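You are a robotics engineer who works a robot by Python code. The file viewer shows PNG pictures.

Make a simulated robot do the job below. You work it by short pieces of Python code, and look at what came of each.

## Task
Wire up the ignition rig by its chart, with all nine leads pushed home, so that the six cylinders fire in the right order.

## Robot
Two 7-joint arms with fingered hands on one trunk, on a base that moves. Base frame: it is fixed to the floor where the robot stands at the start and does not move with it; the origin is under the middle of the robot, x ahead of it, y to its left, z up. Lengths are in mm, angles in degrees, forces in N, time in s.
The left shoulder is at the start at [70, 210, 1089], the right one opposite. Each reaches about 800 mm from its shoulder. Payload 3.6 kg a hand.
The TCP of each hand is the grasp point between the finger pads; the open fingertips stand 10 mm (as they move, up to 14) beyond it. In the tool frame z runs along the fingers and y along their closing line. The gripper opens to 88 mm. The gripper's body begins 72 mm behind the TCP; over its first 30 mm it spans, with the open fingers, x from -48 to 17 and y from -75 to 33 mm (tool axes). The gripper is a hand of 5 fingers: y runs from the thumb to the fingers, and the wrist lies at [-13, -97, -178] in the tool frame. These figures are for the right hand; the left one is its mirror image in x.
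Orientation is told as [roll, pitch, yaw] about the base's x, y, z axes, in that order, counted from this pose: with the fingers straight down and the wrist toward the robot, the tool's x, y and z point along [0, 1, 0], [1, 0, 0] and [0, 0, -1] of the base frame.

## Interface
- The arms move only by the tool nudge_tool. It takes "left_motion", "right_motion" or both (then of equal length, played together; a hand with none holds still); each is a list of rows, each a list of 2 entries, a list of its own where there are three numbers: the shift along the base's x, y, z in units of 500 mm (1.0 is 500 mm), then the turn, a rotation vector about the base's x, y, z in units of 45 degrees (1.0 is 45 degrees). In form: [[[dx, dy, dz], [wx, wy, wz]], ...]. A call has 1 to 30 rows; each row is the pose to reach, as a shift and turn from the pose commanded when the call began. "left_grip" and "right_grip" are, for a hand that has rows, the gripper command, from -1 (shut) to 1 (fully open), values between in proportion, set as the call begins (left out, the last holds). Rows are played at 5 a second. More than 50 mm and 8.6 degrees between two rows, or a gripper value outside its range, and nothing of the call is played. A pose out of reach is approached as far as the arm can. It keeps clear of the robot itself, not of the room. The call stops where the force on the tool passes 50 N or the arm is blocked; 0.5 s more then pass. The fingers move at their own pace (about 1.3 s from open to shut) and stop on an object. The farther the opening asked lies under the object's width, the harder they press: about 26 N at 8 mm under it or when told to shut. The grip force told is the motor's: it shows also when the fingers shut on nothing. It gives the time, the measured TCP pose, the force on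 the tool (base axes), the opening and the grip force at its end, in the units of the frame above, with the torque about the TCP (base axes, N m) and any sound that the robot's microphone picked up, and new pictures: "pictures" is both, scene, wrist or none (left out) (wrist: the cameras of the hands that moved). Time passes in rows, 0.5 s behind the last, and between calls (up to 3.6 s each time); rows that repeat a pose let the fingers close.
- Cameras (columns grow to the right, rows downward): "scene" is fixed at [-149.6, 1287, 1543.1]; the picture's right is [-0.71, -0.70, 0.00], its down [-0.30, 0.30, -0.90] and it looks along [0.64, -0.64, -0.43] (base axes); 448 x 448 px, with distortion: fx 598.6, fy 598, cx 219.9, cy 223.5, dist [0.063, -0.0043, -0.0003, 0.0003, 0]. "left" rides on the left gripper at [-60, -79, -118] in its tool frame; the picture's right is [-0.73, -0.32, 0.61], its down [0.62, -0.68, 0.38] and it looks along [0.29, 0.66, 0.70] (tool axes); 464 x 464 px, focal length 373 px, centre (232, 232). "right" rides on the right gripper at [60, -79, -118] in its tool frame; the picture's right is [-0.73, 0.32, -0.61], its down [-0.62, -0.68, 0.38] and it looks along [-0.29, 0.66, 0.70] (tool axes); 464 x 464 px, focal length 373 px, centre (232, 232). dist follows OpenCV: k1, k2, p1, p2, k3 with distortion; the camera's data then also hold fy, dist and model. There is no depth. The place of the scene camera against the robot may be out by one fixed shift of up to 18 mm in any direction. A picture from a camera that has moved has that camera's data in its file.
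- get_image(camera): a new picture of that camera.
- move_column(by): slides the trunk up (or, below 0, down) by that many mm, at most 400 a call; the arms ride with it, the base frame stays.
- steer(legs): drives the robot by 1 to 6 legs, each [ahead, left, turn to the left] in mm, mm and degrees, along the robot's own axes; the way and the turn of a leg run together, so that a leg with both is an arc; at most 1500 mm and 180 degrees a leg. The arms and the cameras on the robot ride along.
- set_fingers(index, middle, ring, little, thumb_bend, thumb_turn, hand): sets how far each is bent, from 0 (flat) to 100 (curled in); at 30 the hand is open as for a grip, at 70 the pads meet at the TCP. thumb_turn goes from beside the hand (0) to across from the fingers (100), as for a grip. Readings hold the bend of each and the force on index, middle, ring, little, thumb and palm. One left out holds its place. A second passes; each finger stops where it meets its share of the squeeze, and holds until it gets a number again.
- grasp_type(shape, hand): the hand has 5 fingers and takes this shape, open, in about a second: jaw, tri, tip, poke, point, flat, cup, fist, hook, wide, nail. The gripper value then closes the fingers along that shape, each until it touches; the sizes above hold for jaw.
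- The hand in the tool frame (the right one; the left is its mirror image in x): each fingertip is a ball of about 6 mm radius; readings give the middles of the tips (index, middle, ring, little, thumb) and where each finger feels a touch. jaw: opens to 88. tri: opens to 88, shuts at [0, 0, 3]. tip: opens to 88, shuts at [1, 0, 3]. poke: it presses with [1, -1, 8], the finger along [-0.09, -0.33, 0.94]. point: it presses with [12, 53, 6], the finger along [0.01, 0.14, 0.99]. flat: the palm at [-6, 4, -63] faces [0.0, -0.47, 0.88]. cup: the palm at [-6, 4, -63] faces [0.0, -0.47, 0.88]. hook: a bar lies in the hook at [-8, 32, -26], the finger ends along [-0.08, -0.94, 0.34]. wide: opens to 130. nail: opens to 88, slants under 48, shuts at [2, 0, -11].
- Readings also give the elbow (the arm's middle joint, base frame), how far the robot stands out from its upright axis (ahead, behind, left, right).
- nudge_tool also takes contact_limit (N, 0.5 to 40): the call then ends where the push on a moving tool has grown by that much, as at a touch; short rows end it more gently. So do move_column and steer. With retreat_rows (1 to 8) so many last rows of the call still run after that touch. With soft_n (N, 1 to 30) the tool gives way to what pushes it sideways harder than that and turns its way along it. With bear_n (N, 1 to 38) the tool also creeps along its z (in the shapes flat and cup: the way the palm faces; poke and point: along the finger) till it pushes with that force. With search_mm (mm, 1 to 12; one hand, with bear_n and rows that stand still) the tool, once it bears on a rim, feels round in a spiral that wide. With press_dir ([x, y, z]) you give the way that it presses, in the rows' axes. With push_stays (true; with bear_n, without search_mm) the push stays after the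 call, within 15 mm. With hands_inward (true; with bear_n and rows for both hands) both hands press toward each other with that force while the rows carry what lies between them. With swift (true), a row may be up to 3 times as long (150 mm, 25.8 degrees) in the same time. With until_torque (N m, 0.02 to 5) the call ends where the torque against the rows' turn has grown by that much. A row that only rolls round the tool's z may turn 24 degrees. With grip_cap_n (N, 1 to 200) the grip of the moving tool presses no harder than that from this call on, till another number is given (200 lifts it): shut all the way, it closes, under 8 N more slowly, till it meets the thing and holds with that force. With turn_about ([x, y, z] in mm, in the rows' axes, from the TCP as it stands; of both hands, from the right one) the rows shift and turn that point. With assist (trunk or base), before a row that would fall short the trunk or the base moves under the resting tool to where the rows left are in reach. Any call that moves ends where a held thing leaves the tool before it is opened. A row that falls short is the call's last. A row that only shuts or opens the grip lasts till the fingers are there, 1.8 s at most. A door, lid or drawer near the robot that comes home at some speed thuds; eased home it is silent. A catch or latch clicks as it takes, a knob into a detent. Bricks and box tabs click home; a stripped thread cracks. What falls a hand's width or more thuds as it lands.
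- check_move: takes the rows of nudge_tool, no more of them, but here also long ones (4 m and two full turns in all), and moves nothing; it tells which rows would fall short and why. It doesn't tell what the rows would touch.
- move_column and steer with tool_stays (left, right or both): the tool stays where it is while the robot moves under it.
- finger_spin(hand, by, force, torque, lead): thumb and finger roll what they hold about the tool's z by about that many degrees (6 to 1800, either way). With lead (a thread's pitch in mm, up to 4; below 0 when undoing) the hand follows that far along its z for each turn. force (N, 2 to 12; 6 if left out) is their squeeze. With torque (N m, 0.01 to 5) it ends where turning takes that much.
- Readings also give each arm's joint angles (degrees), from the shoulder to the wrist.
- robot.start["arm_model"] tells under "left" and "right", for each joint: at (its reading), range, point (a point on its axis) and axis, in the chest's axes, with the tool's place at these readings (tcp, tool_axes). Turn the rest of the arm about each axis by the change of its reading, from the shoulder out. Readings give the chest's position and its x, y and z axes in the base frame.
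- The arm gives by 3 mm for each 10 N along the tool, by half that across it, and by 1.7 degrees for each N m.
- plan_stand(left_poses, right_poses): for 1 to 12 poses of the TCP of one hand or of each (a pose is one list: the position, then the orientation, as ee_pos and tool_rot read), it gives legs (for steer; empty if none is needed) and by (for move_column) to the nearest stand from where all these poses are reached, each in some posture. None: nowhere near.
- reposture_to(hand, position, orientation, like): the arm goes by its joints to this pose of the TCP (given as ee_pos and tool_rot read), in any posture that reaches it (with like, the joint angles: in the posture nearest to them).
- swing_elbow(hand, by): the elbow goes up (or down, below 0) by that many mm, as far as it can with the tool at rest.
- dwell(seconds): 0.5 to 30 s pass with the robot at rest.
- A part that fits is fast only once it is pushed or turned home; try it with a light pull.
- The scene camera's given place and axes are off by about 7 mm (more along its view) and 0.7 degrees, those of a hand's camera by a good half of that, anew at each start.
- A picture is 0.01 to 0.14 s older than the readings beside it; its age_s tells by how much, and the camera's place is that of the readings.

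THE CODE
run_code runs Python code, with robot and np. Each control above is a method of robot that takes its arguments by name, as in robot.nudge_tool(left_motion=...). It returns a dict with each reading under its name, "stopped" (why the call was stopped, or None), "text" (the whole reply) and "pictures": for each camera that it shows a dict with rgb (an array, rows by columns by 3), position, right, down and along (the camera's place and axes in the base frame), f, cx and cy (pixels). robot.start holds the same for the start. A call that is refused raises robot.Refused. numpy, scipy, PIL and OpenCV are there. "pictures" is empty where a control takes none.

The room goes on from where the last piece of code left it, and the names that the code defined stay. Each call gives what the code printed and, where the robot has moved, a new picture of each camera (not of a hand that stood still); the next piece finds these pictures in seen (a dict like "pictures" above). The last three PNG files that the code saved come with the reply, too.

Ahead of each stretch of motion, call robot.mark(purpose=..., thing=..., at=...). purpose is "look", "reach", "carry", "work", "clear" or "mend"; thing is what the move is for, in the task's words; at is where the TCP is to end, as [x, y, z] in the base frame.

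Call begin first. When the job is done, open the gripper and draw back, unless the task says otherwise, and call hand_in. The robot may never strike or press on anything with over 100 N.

Request:
begin()

```text
The code runs in /workdir/runs/start0.
time_s: 0.0
left_ee_pos: [335.2, 459.1, 1189.0]
left_tool_rot: [0.0, 0.1, -0.1]
left_wrist_force: [0.6, 0.3, -0.6]
left_wrist_torque: [-0.02, -0.02, 0.0]
left_gripper_width: 87.8
left_gripper_force: 0.1
left_shape: jaw
left_bend: [30.0, 30.0, 30.0, 30.0, 30.0, 97.0]
left_finger forces: [0.0, 0.0, 0.1, 0.1, 0.0, 0.0]
left_fingertips: [[-5.4, 49.2, 1.6], [8.9, 49.7, 2.9], [23.4, 50.0, 0.1], [35.7, 47.3, -15.9], [0.2, -50.3, 1.6]]
left_joint angles: [43.7, 120.6, -10.5, 103.6, 119.1, -80.8, 6.5]
left_elbow: [-16.5, 477.3, 1222.5]
right_ee_pos: [467.8, 76.0, 1229.0]
right_tool_rot: [0.1, 0.1, -0.1]
right_wrist_force: [0.3, 0.1, 0.7]
right_wrist_torque: [-0.01, 0.0, -0.01]
right_gripper_width: 87.5
right_gripper_force: 0.1
right_shape: jaw
right_bend: [30.0, 30.0, 30.0, 30.0, 30.0, 97.0]
right_finger forces: [0.0, 0.0, 0.0, 0.0, 0.0, 0.0]
right_fingertips: [[5.1, 49.0, 2.7], [-8.4, 49.8, 3.0], [-23.2, 49.5, 0.0], [-36.1, 48.1, -15.3], [-0.7, -50.9, 1.7]]
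right_joint angles: [149.2, 1.8, -108.2, 73.5, -63.5, 80.7, -114.1]
right_elbow: [235.4, -187.0, 1349.6]
trunk travel left (down, up): [-625.0, 315.0]
robot x, y, heading: [-2.0, 0.0, 0.3]
stands out: [532.0, 267.0, 552.0, 270.0]
chest position: [1.4, 2.9, 1089.7]
chest axes: [[1.0, 0.0, -0.0015], [0.0, 1.0, -0.0018], [0.0015, 0.0018, 1.0]]
at 0 s; pictures: scene, right, left
```

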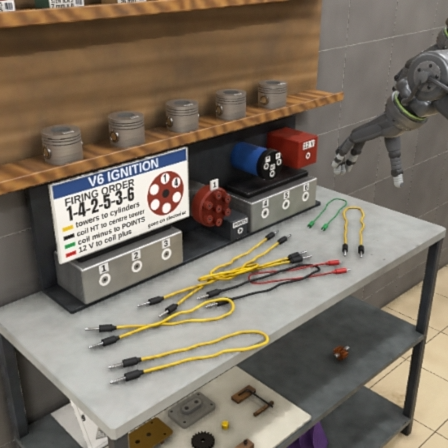

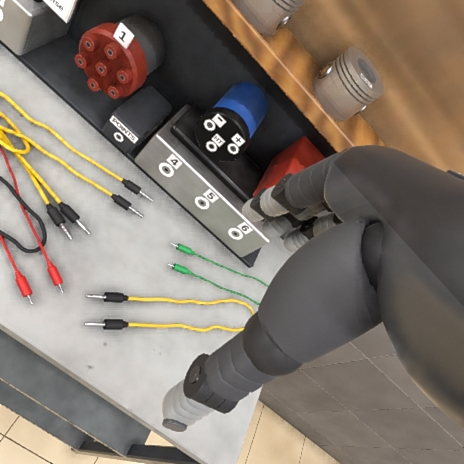

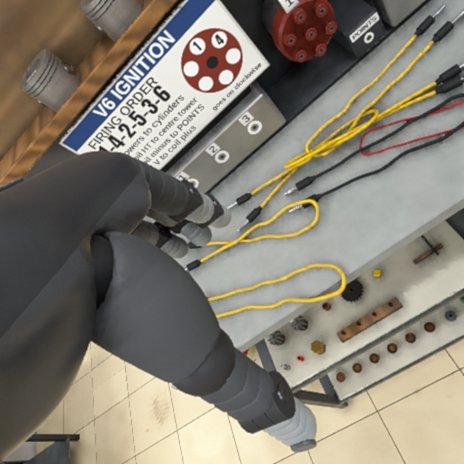

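```python
import cv2, json
from PIL import Image
S=robot.start
print(S.keys())
for k,p in S['pictures'].items():
    print(k,{a:(b if a!='rgb' else b.shape) for a,b in p.items()})
print(S['arm_model'])
def big(p,name,box=None,s=3):
    im=Image.fromarray(np.asarray(p['rgb']).astype(np.uint8))
    if box: im=im.crop(box)
    im=im.resize((int(im.width*s),int(im.height*s)),Image.LANCZOS); im.save(name)
P0=S['pictures']
big(P0['scene'],'s.png',s=3);big(P0['left'],'l.png',s=3);big(P0['right'],'r.png',s=3)
```

```text
dict_keys(['stopped', 'text', 'time_s', 'left_ee_pos', 'left_tool_rot', 'left_wrist_force', 'left_wrist_torque', 'left_gripper_width', 'left_gripper_force', 'left_shape', 'left_bend', 'left_finger forces', 'left_fingertips', 'left_joint angles', 'left_elbow', 'right_ee_pos', 'right_tool_rot', 'right_wrist_force', 'right_wrist_torque', 'right_gripper_width', 'right_gripper_force', 'right_shape', 'right_bend', 'right_finger forces', 'right_fingertips', 'right_joint angles', 'right_elbow', 'trunk travel left (down, up)', 'robot x, y, heading', 'stands out', 'chest position', 'chest axes', 'pictures', 'arm_model'])
scene {'position': array([-149.6, 1287. , 1543.1]), 'right': array([-0.7116, -0.7026,  0.    ]), 'down': array([-0.3008,  0.3047, -0.9037]), 'along': array([ 0.635 , -0.643 , -0.4282]), 'f': 598.6, 'cx': 219.9, 'cy': 223.5, 'fy': 598.0, 'dist': array([ 0.063 , -0.0043, -0.0003,  0.0003,  0.    ]), 'model': 'radial', 'age_s': 0.083, 'rgb': (448, 448, 3)}
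right {'position': array([ 389.7,  136.5, 1346.8]), 'right': array([ 0.3236, -0.7259,  0.607 ]), 'down': array([-0.682 , -0.6236, -0.3822]), 'along': array([ 0.6559, -0.2903, -0.6968]), 'f': 373.4, 'cx': 232.0, 'cy': 232.0, 'age_s': 0.095, 'rgb': (464, 464, 3)}
left {'position': array([ 256.9,  401.2, 1306.8]), 'right': array([-0.3228, -0.7264, -0.6068]), 'down': array([-0.6826,  0.6228, -0.3824]), 'along': array([ 0.6557,  0.2908, -0.6968]), 'f': 373.4, 'cx': 232.0, 'cy': 232.0, 'age_s': 0.103, 'rgb': (464, 464, 3)}
{'left': {'at': [43.66, 120.57, -10.48, 103.64, 119.11, -80.81, 6.54], 'range': [[-66.0, 170.0], [-23.0, 147.0], [-147.0, 147.0], [2.0, 144.0], [-164.0, 164.0], [-81.0, 81.0], [-172.0, 172.0]], 'point': [[68.4, 140.4, 0.5], [68.4, 208.3, 0.6], [36.0, 287.5, 34.6], [-15.7, 474.9, 130.3], [61.9, 489.2, 187.9], [235.8, 466.7, 279.8], [269.0, 466.8, 235.9]], 'axis': [[0.0, -1.0, -0.0018], [0.7224, -0.0013, 0.6915], [0.3517, -0.8603, -0.369], [0.454, 0.5015, -0.7364], [-0.8785, 0.114, -0.464], [-0.0909, -0.9933, -0.0718], [-0.6033, -0.0024, 0.7975]], 'slides': [False, False, False, False, False, False, False], 'tcp': [333.0, 454.6, 102.1], 'tool_axes': [[0.0001, 1.0, 0.0031], [1.0, -0.0001, 0.0019], [0.0019, 0.0031, -1.0]]}, 'right': {'at': [149.16, 1.8, -108.23, 73.46, -63.48, 80.75, -114.09], 'range': [[-66.0, 170.0], [-23.0, 147.0], [-147.0, 147.0], [2.0, 144.0], [-164.0, 164.0], [-81.0, 81.0], [-172.0, 172.0]], 'point': [[68.4, -144.3, 0.0], [68.4, -212.3, -0.1], [115.4, -215.3, 78.9], [233.5, -194.8, 259.5], [284.3, -119.6, 295.5], [367.1, 58.8, 318.8], [400.3, 58.9, 274.9]], 'axis': [[0.0, -1.0, -0.0018], [0.8594, 0.0009, -0.5114], [0.5111, -0.033, 0.8589], [-0.8112, 0.3119, 0.4947], [0.4179, 0.9008, 0.1175], [-0.7282, 0.4095, -0.5495], [0.6033, 0.0026, -0.7975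]], 'slides': [False, False, False, False, False, False, False], 'tcp': [464.3, 72.0, 141.1], 'tool_axes': [[-0.0003, 1.0, 0.003], [1.0, 0.0003, 0.0018], [0.0018, 0.003, -1.0]]}}
at 0 s; pictures: s.png, l.png, r.png
```

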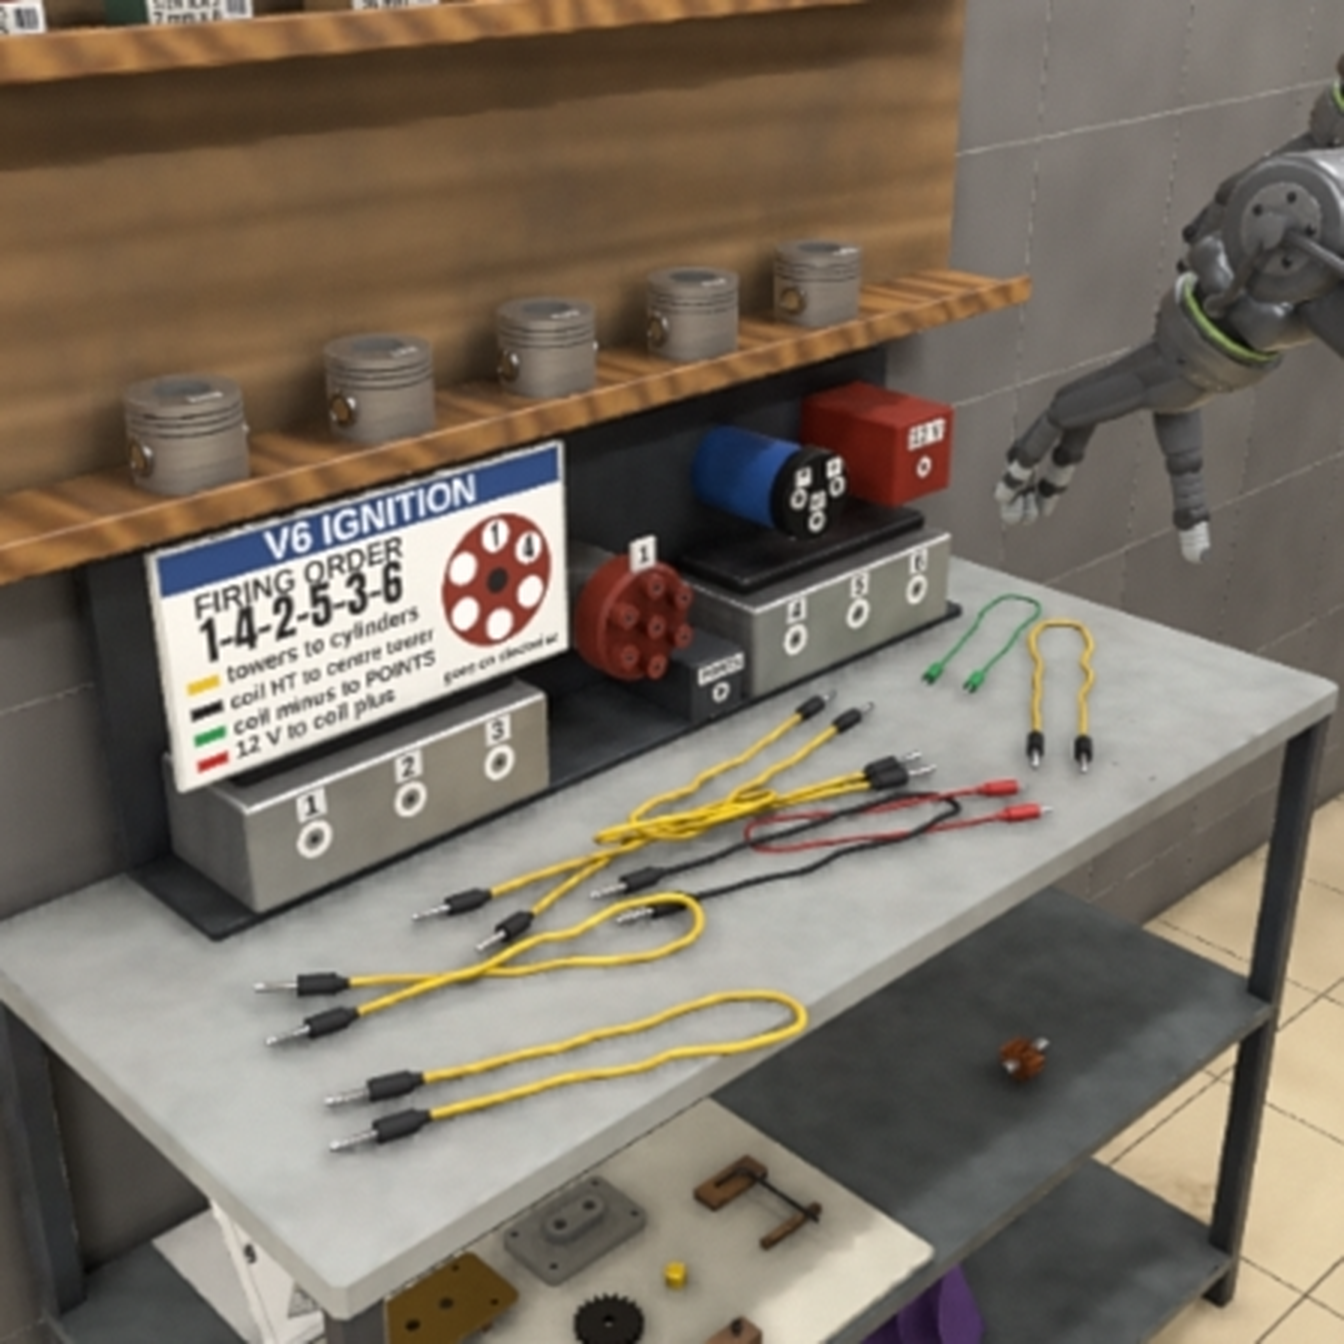

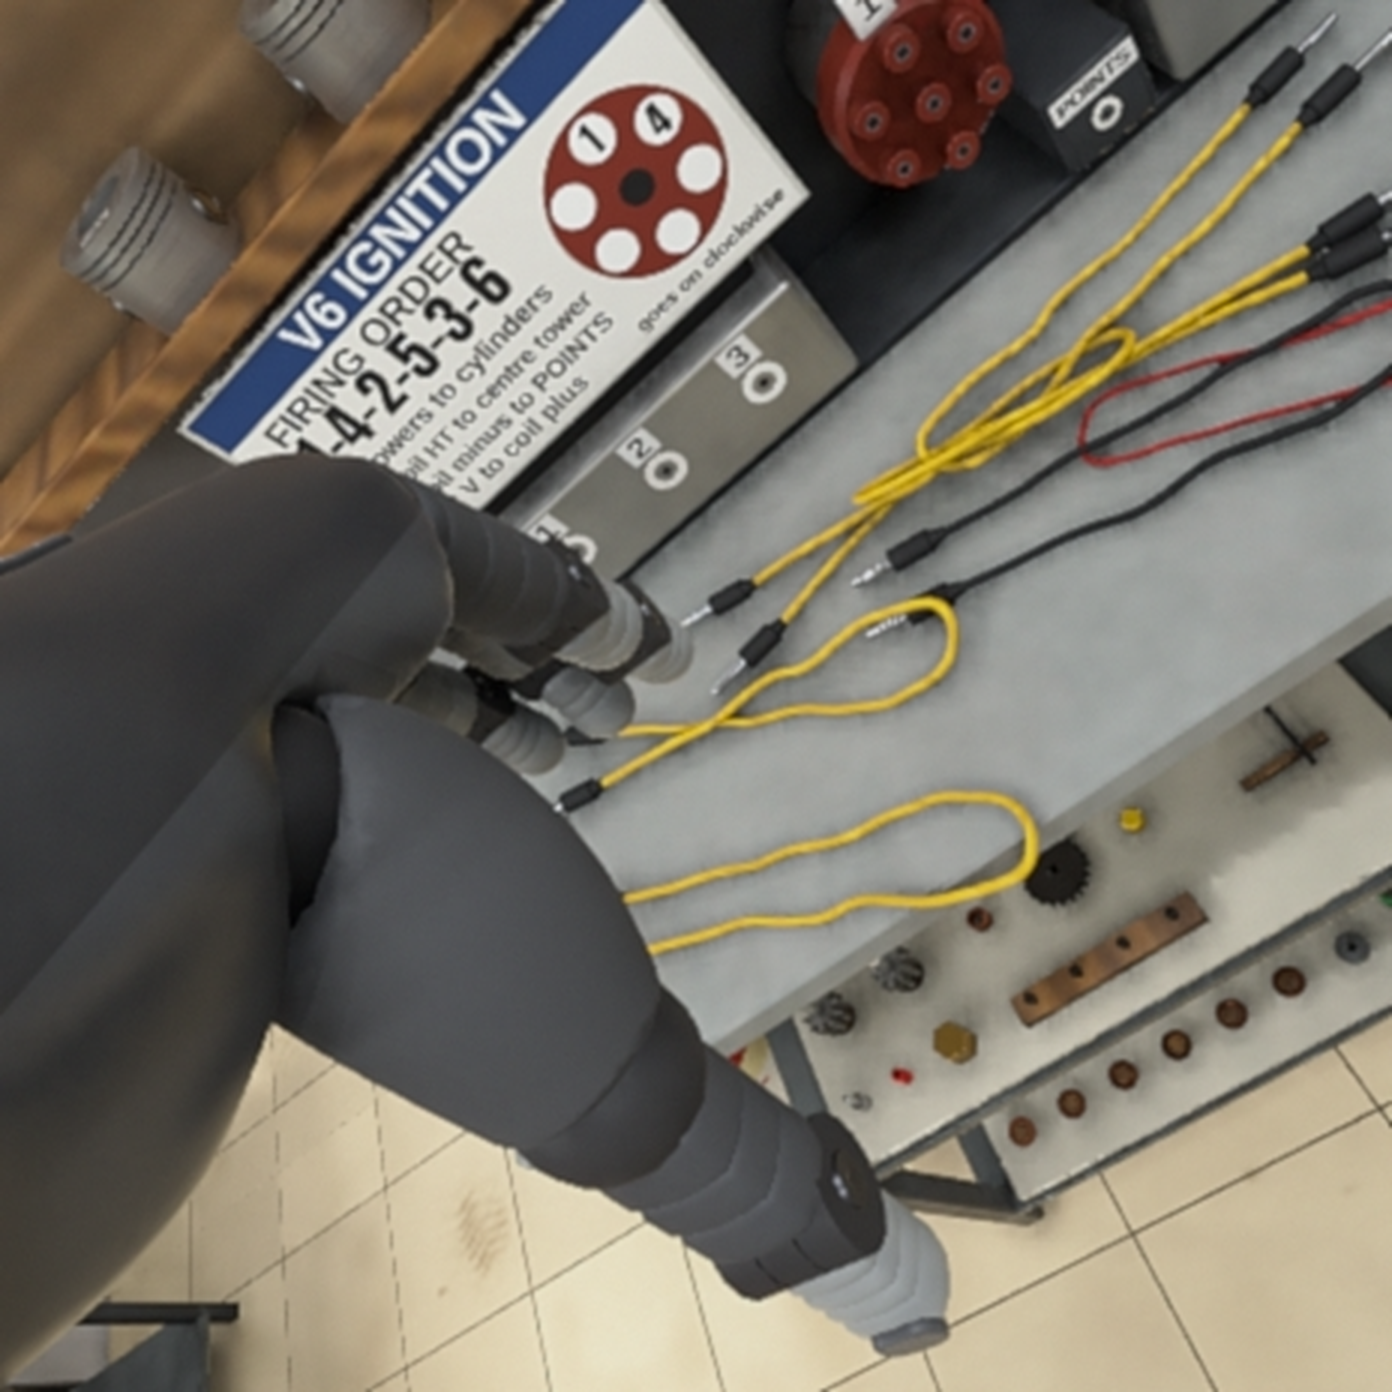

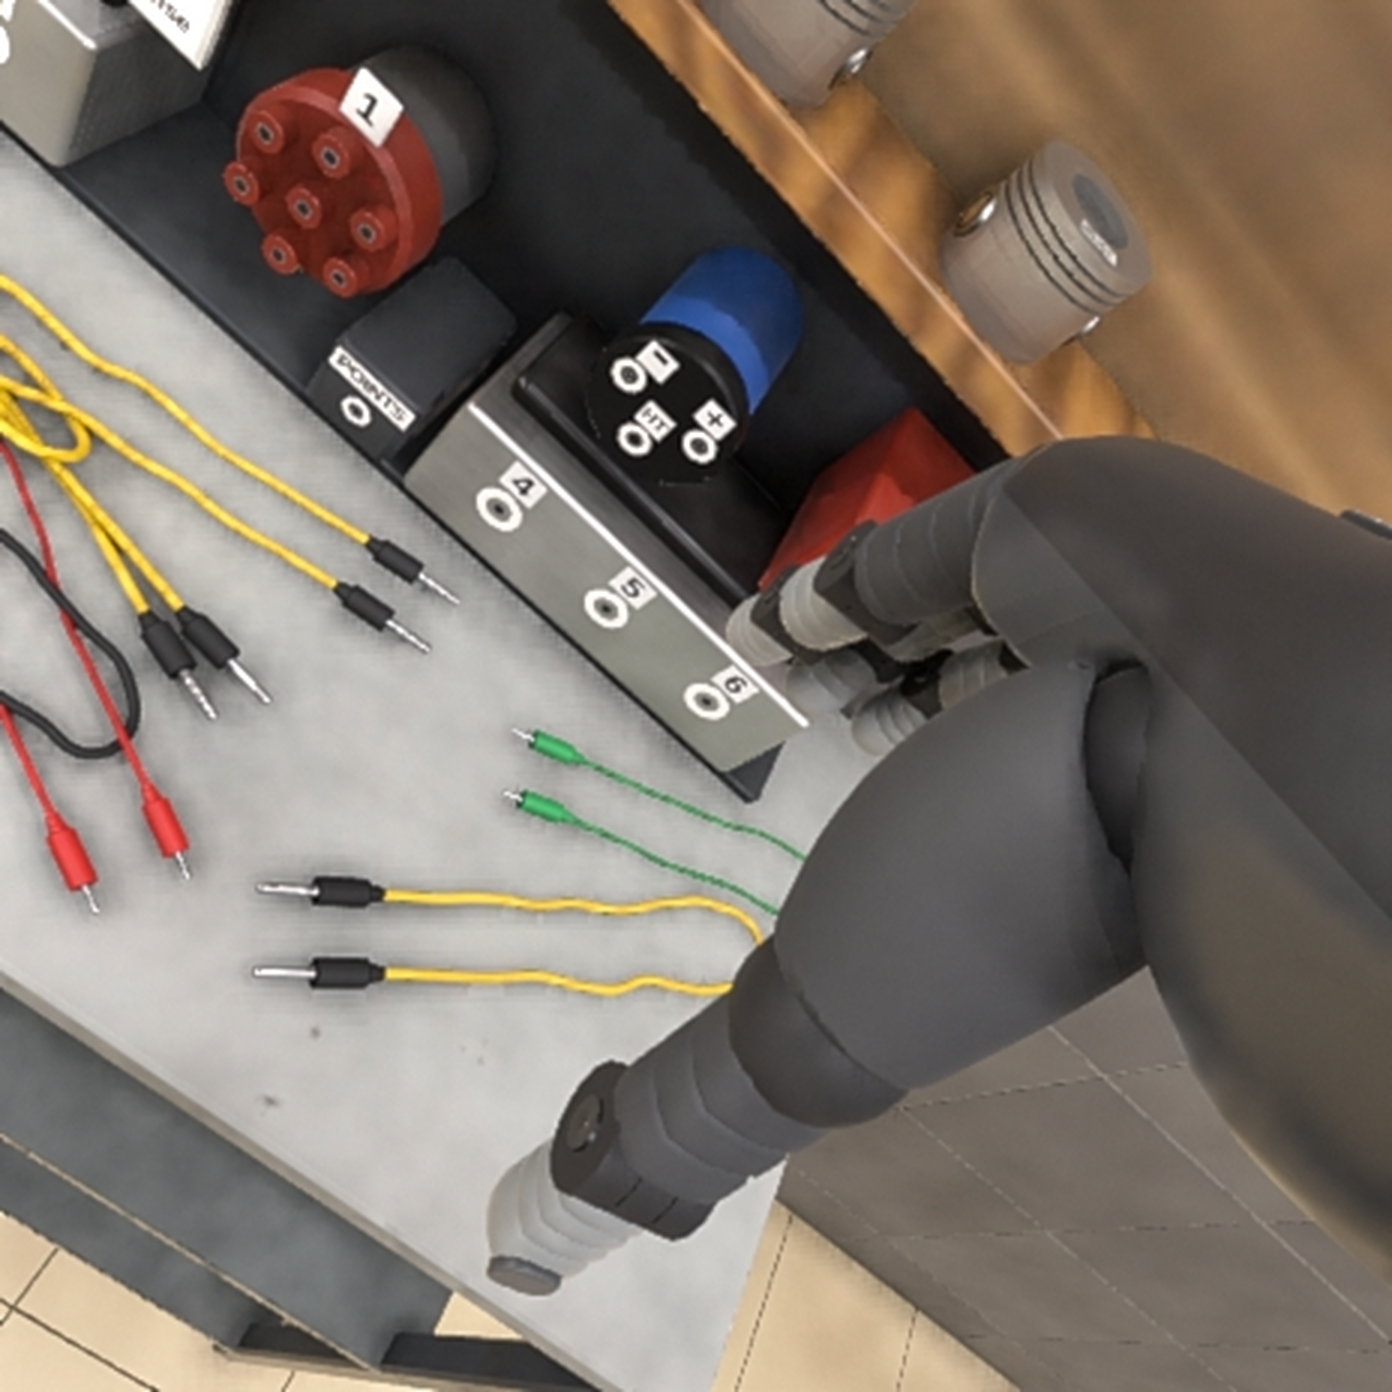

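```python
from PIL import ImageDraw
from scipy.spatial.transform import Rotation as Rot
from scipy.optimize import least_squares
def zoom(p,name,box,s=8,pts=None,grid=10,gamma=1.0):
    a=np.asarray(p['rgb']).astype(np.float32)/255
    a=(a**gamma*255).astype(np.uint8)
    box=[int(round(b)) for b in box]
    im=Image.fromarray(a).crop(box)
    im=im.resize((int(im.width*s),int(im.height*s)),Image.BICUBIC)
    d=ImageDraw.Draw(im)
    if grid:
        for x in range((box[0]//grid+1)*grid,box[2],grid):
            X=(x-box[0]+0.5)*s; d.line([(X,0),(X,8)],fill=(0,255,255)); d.text((X+2,8),str(x),fill=(0,255,255))
        for y in range((box[1]//grid+1)*grid,box[3],grid):
            Y=(y-box[1]+0.5)*s; d.line([(0,Y),(8,Y)],fill=(0,255,255)); d.text((10,Y-5),str(y),fill=(0,255,255))
    if pts is not None:
        for q in pts:
            X=(q[0]-box[0]+0.5)*s;Y=(q[1]-box[1]+0.5)*s
            d.line([(X-5,Y),(X+5,Y)],fill=(0,255,0));d.line([(X,Y-5),(X,Y+5)],fill=(0,255,0))
    if name: im.save(name)
    return im
zoom(P0['scene'],'a.png',(180,120,330,250),s=9,gamma=0.8)
zoom(P0['right'],'b.png',(60,10,260,250),s=6,gamma=0.8)
zoom(P0['left'],'c.png',(250,0,400,100),s=9,gamma=0.8)
```

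```text
at 0 s; pictures: a.png, b.png, c.png
```

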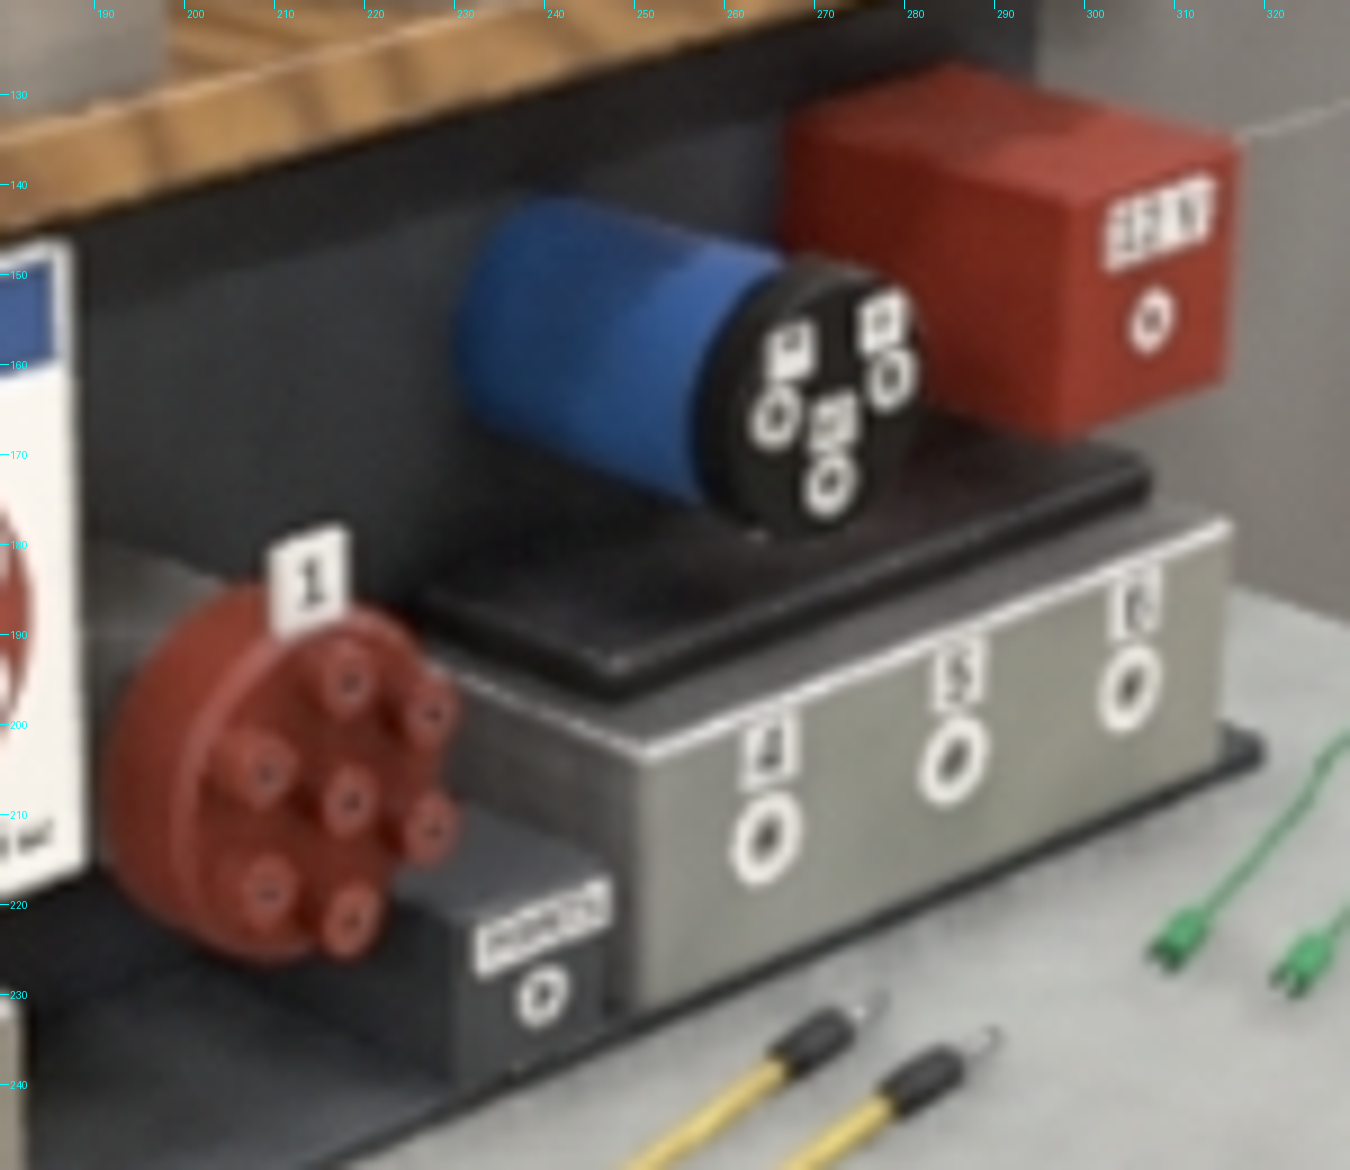

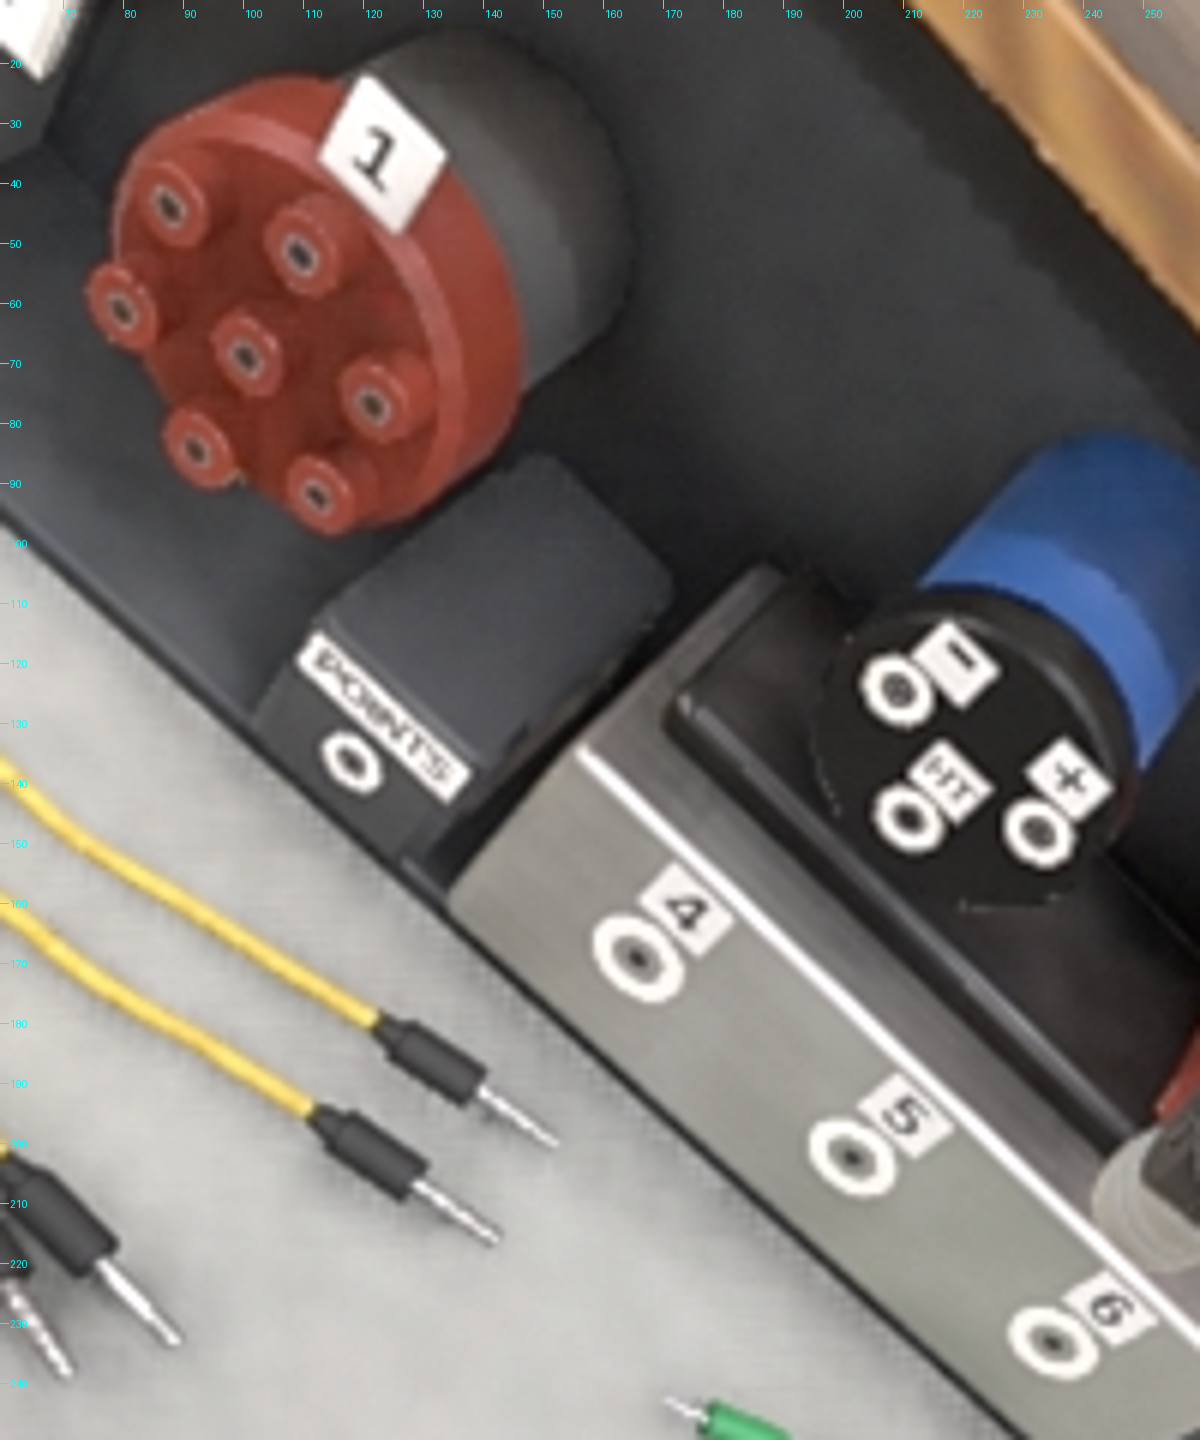

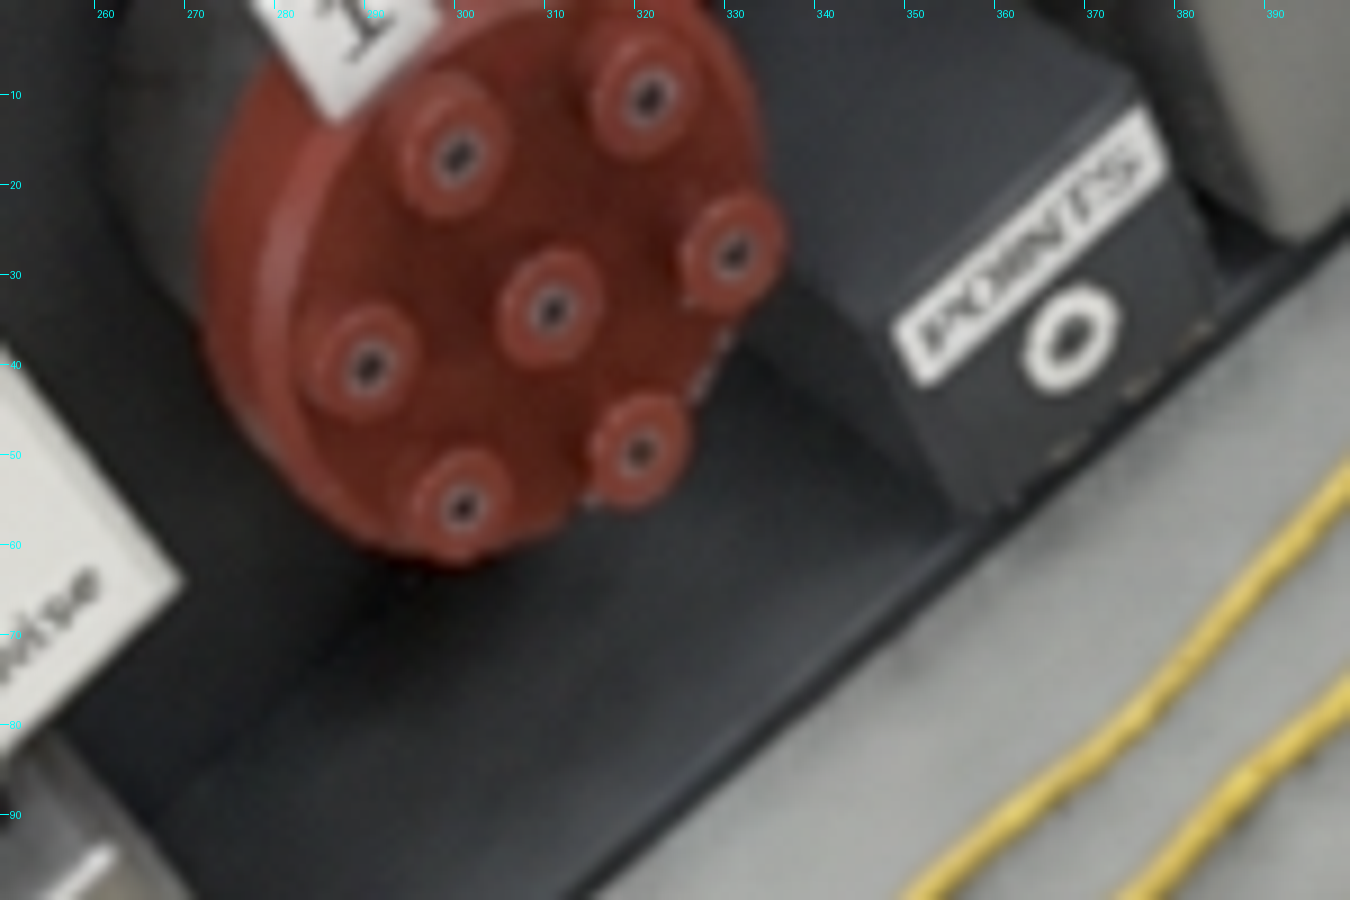

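```python
zoom(P0['scene'],'a.png',(70,220,250,400),s=7.5,gamma=0.8)
zoom(P0['scene'],'b.png',(230,180,390,300),s=8,gamma=0.8)
zoom(P0['left'],'c.png',(170,100,340,290),s=7,gamma=0.8)
```

```text
at 0 s; pictures: a.png, b.png, c.png
```

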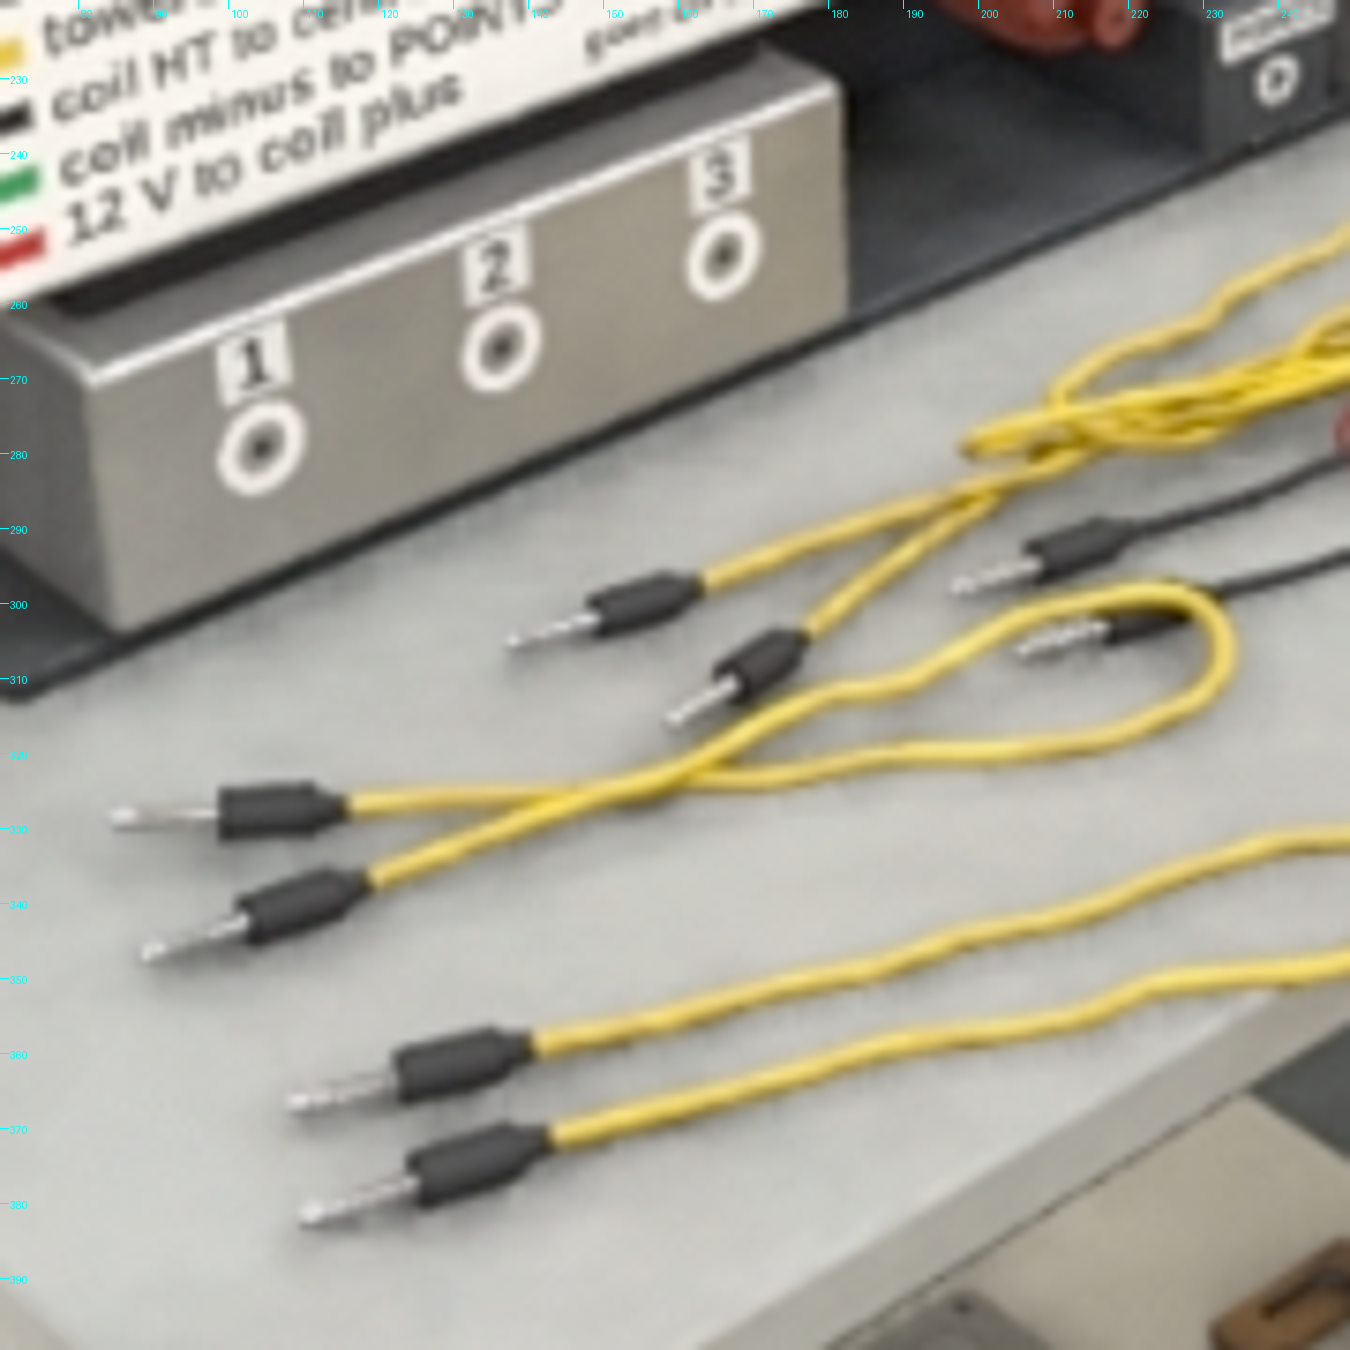

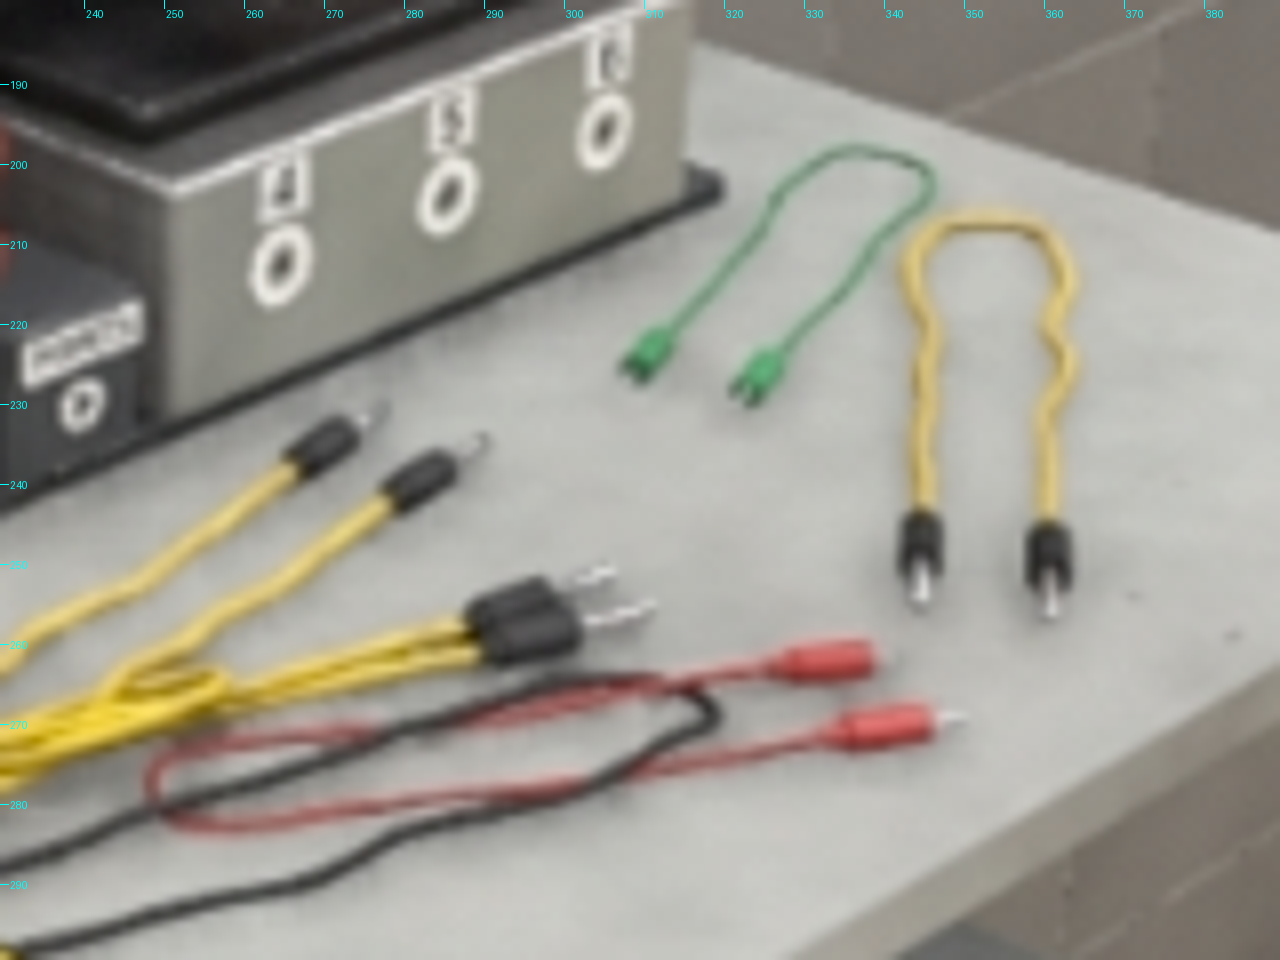

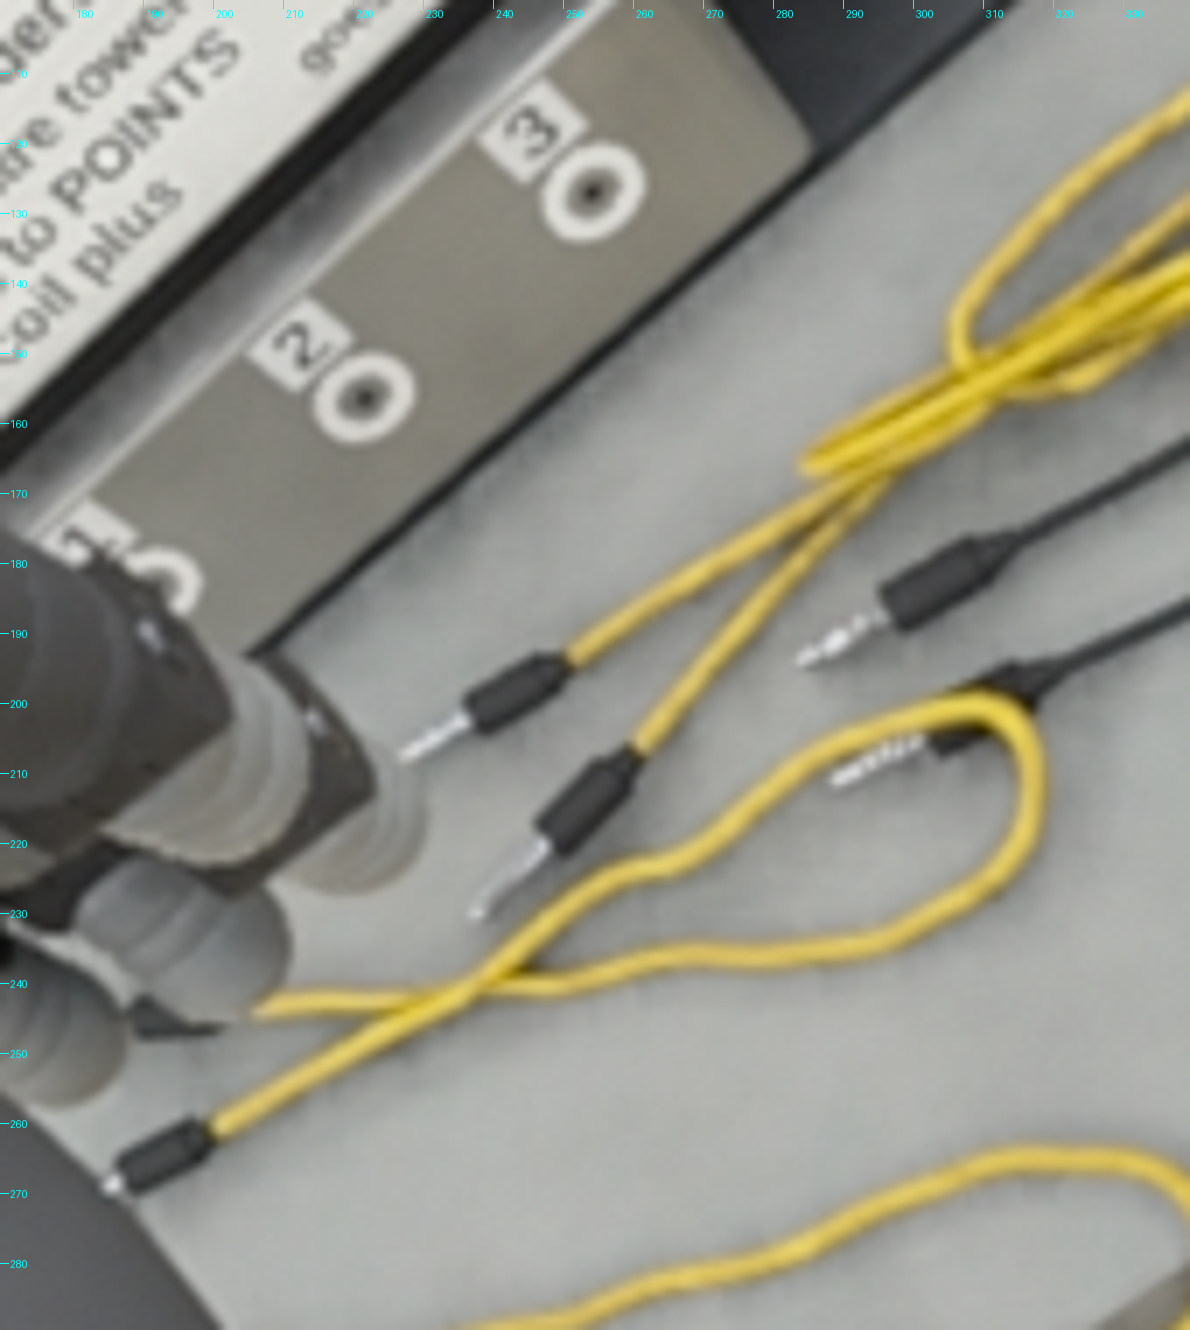

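```python
zoom(P0['right'],'a.png',(0,160,210,350),s=6.5,gamma=0.8)
zoom(P0['left'],'b.png',(274,0,464,180),s=7,gamma=0.9)
zoom(P0['scene'],'c.png',(180,240,300,310),s=11,gamma=1.2)
```

```text
at 0 s; pictures: a.png, b.png, c.png
```

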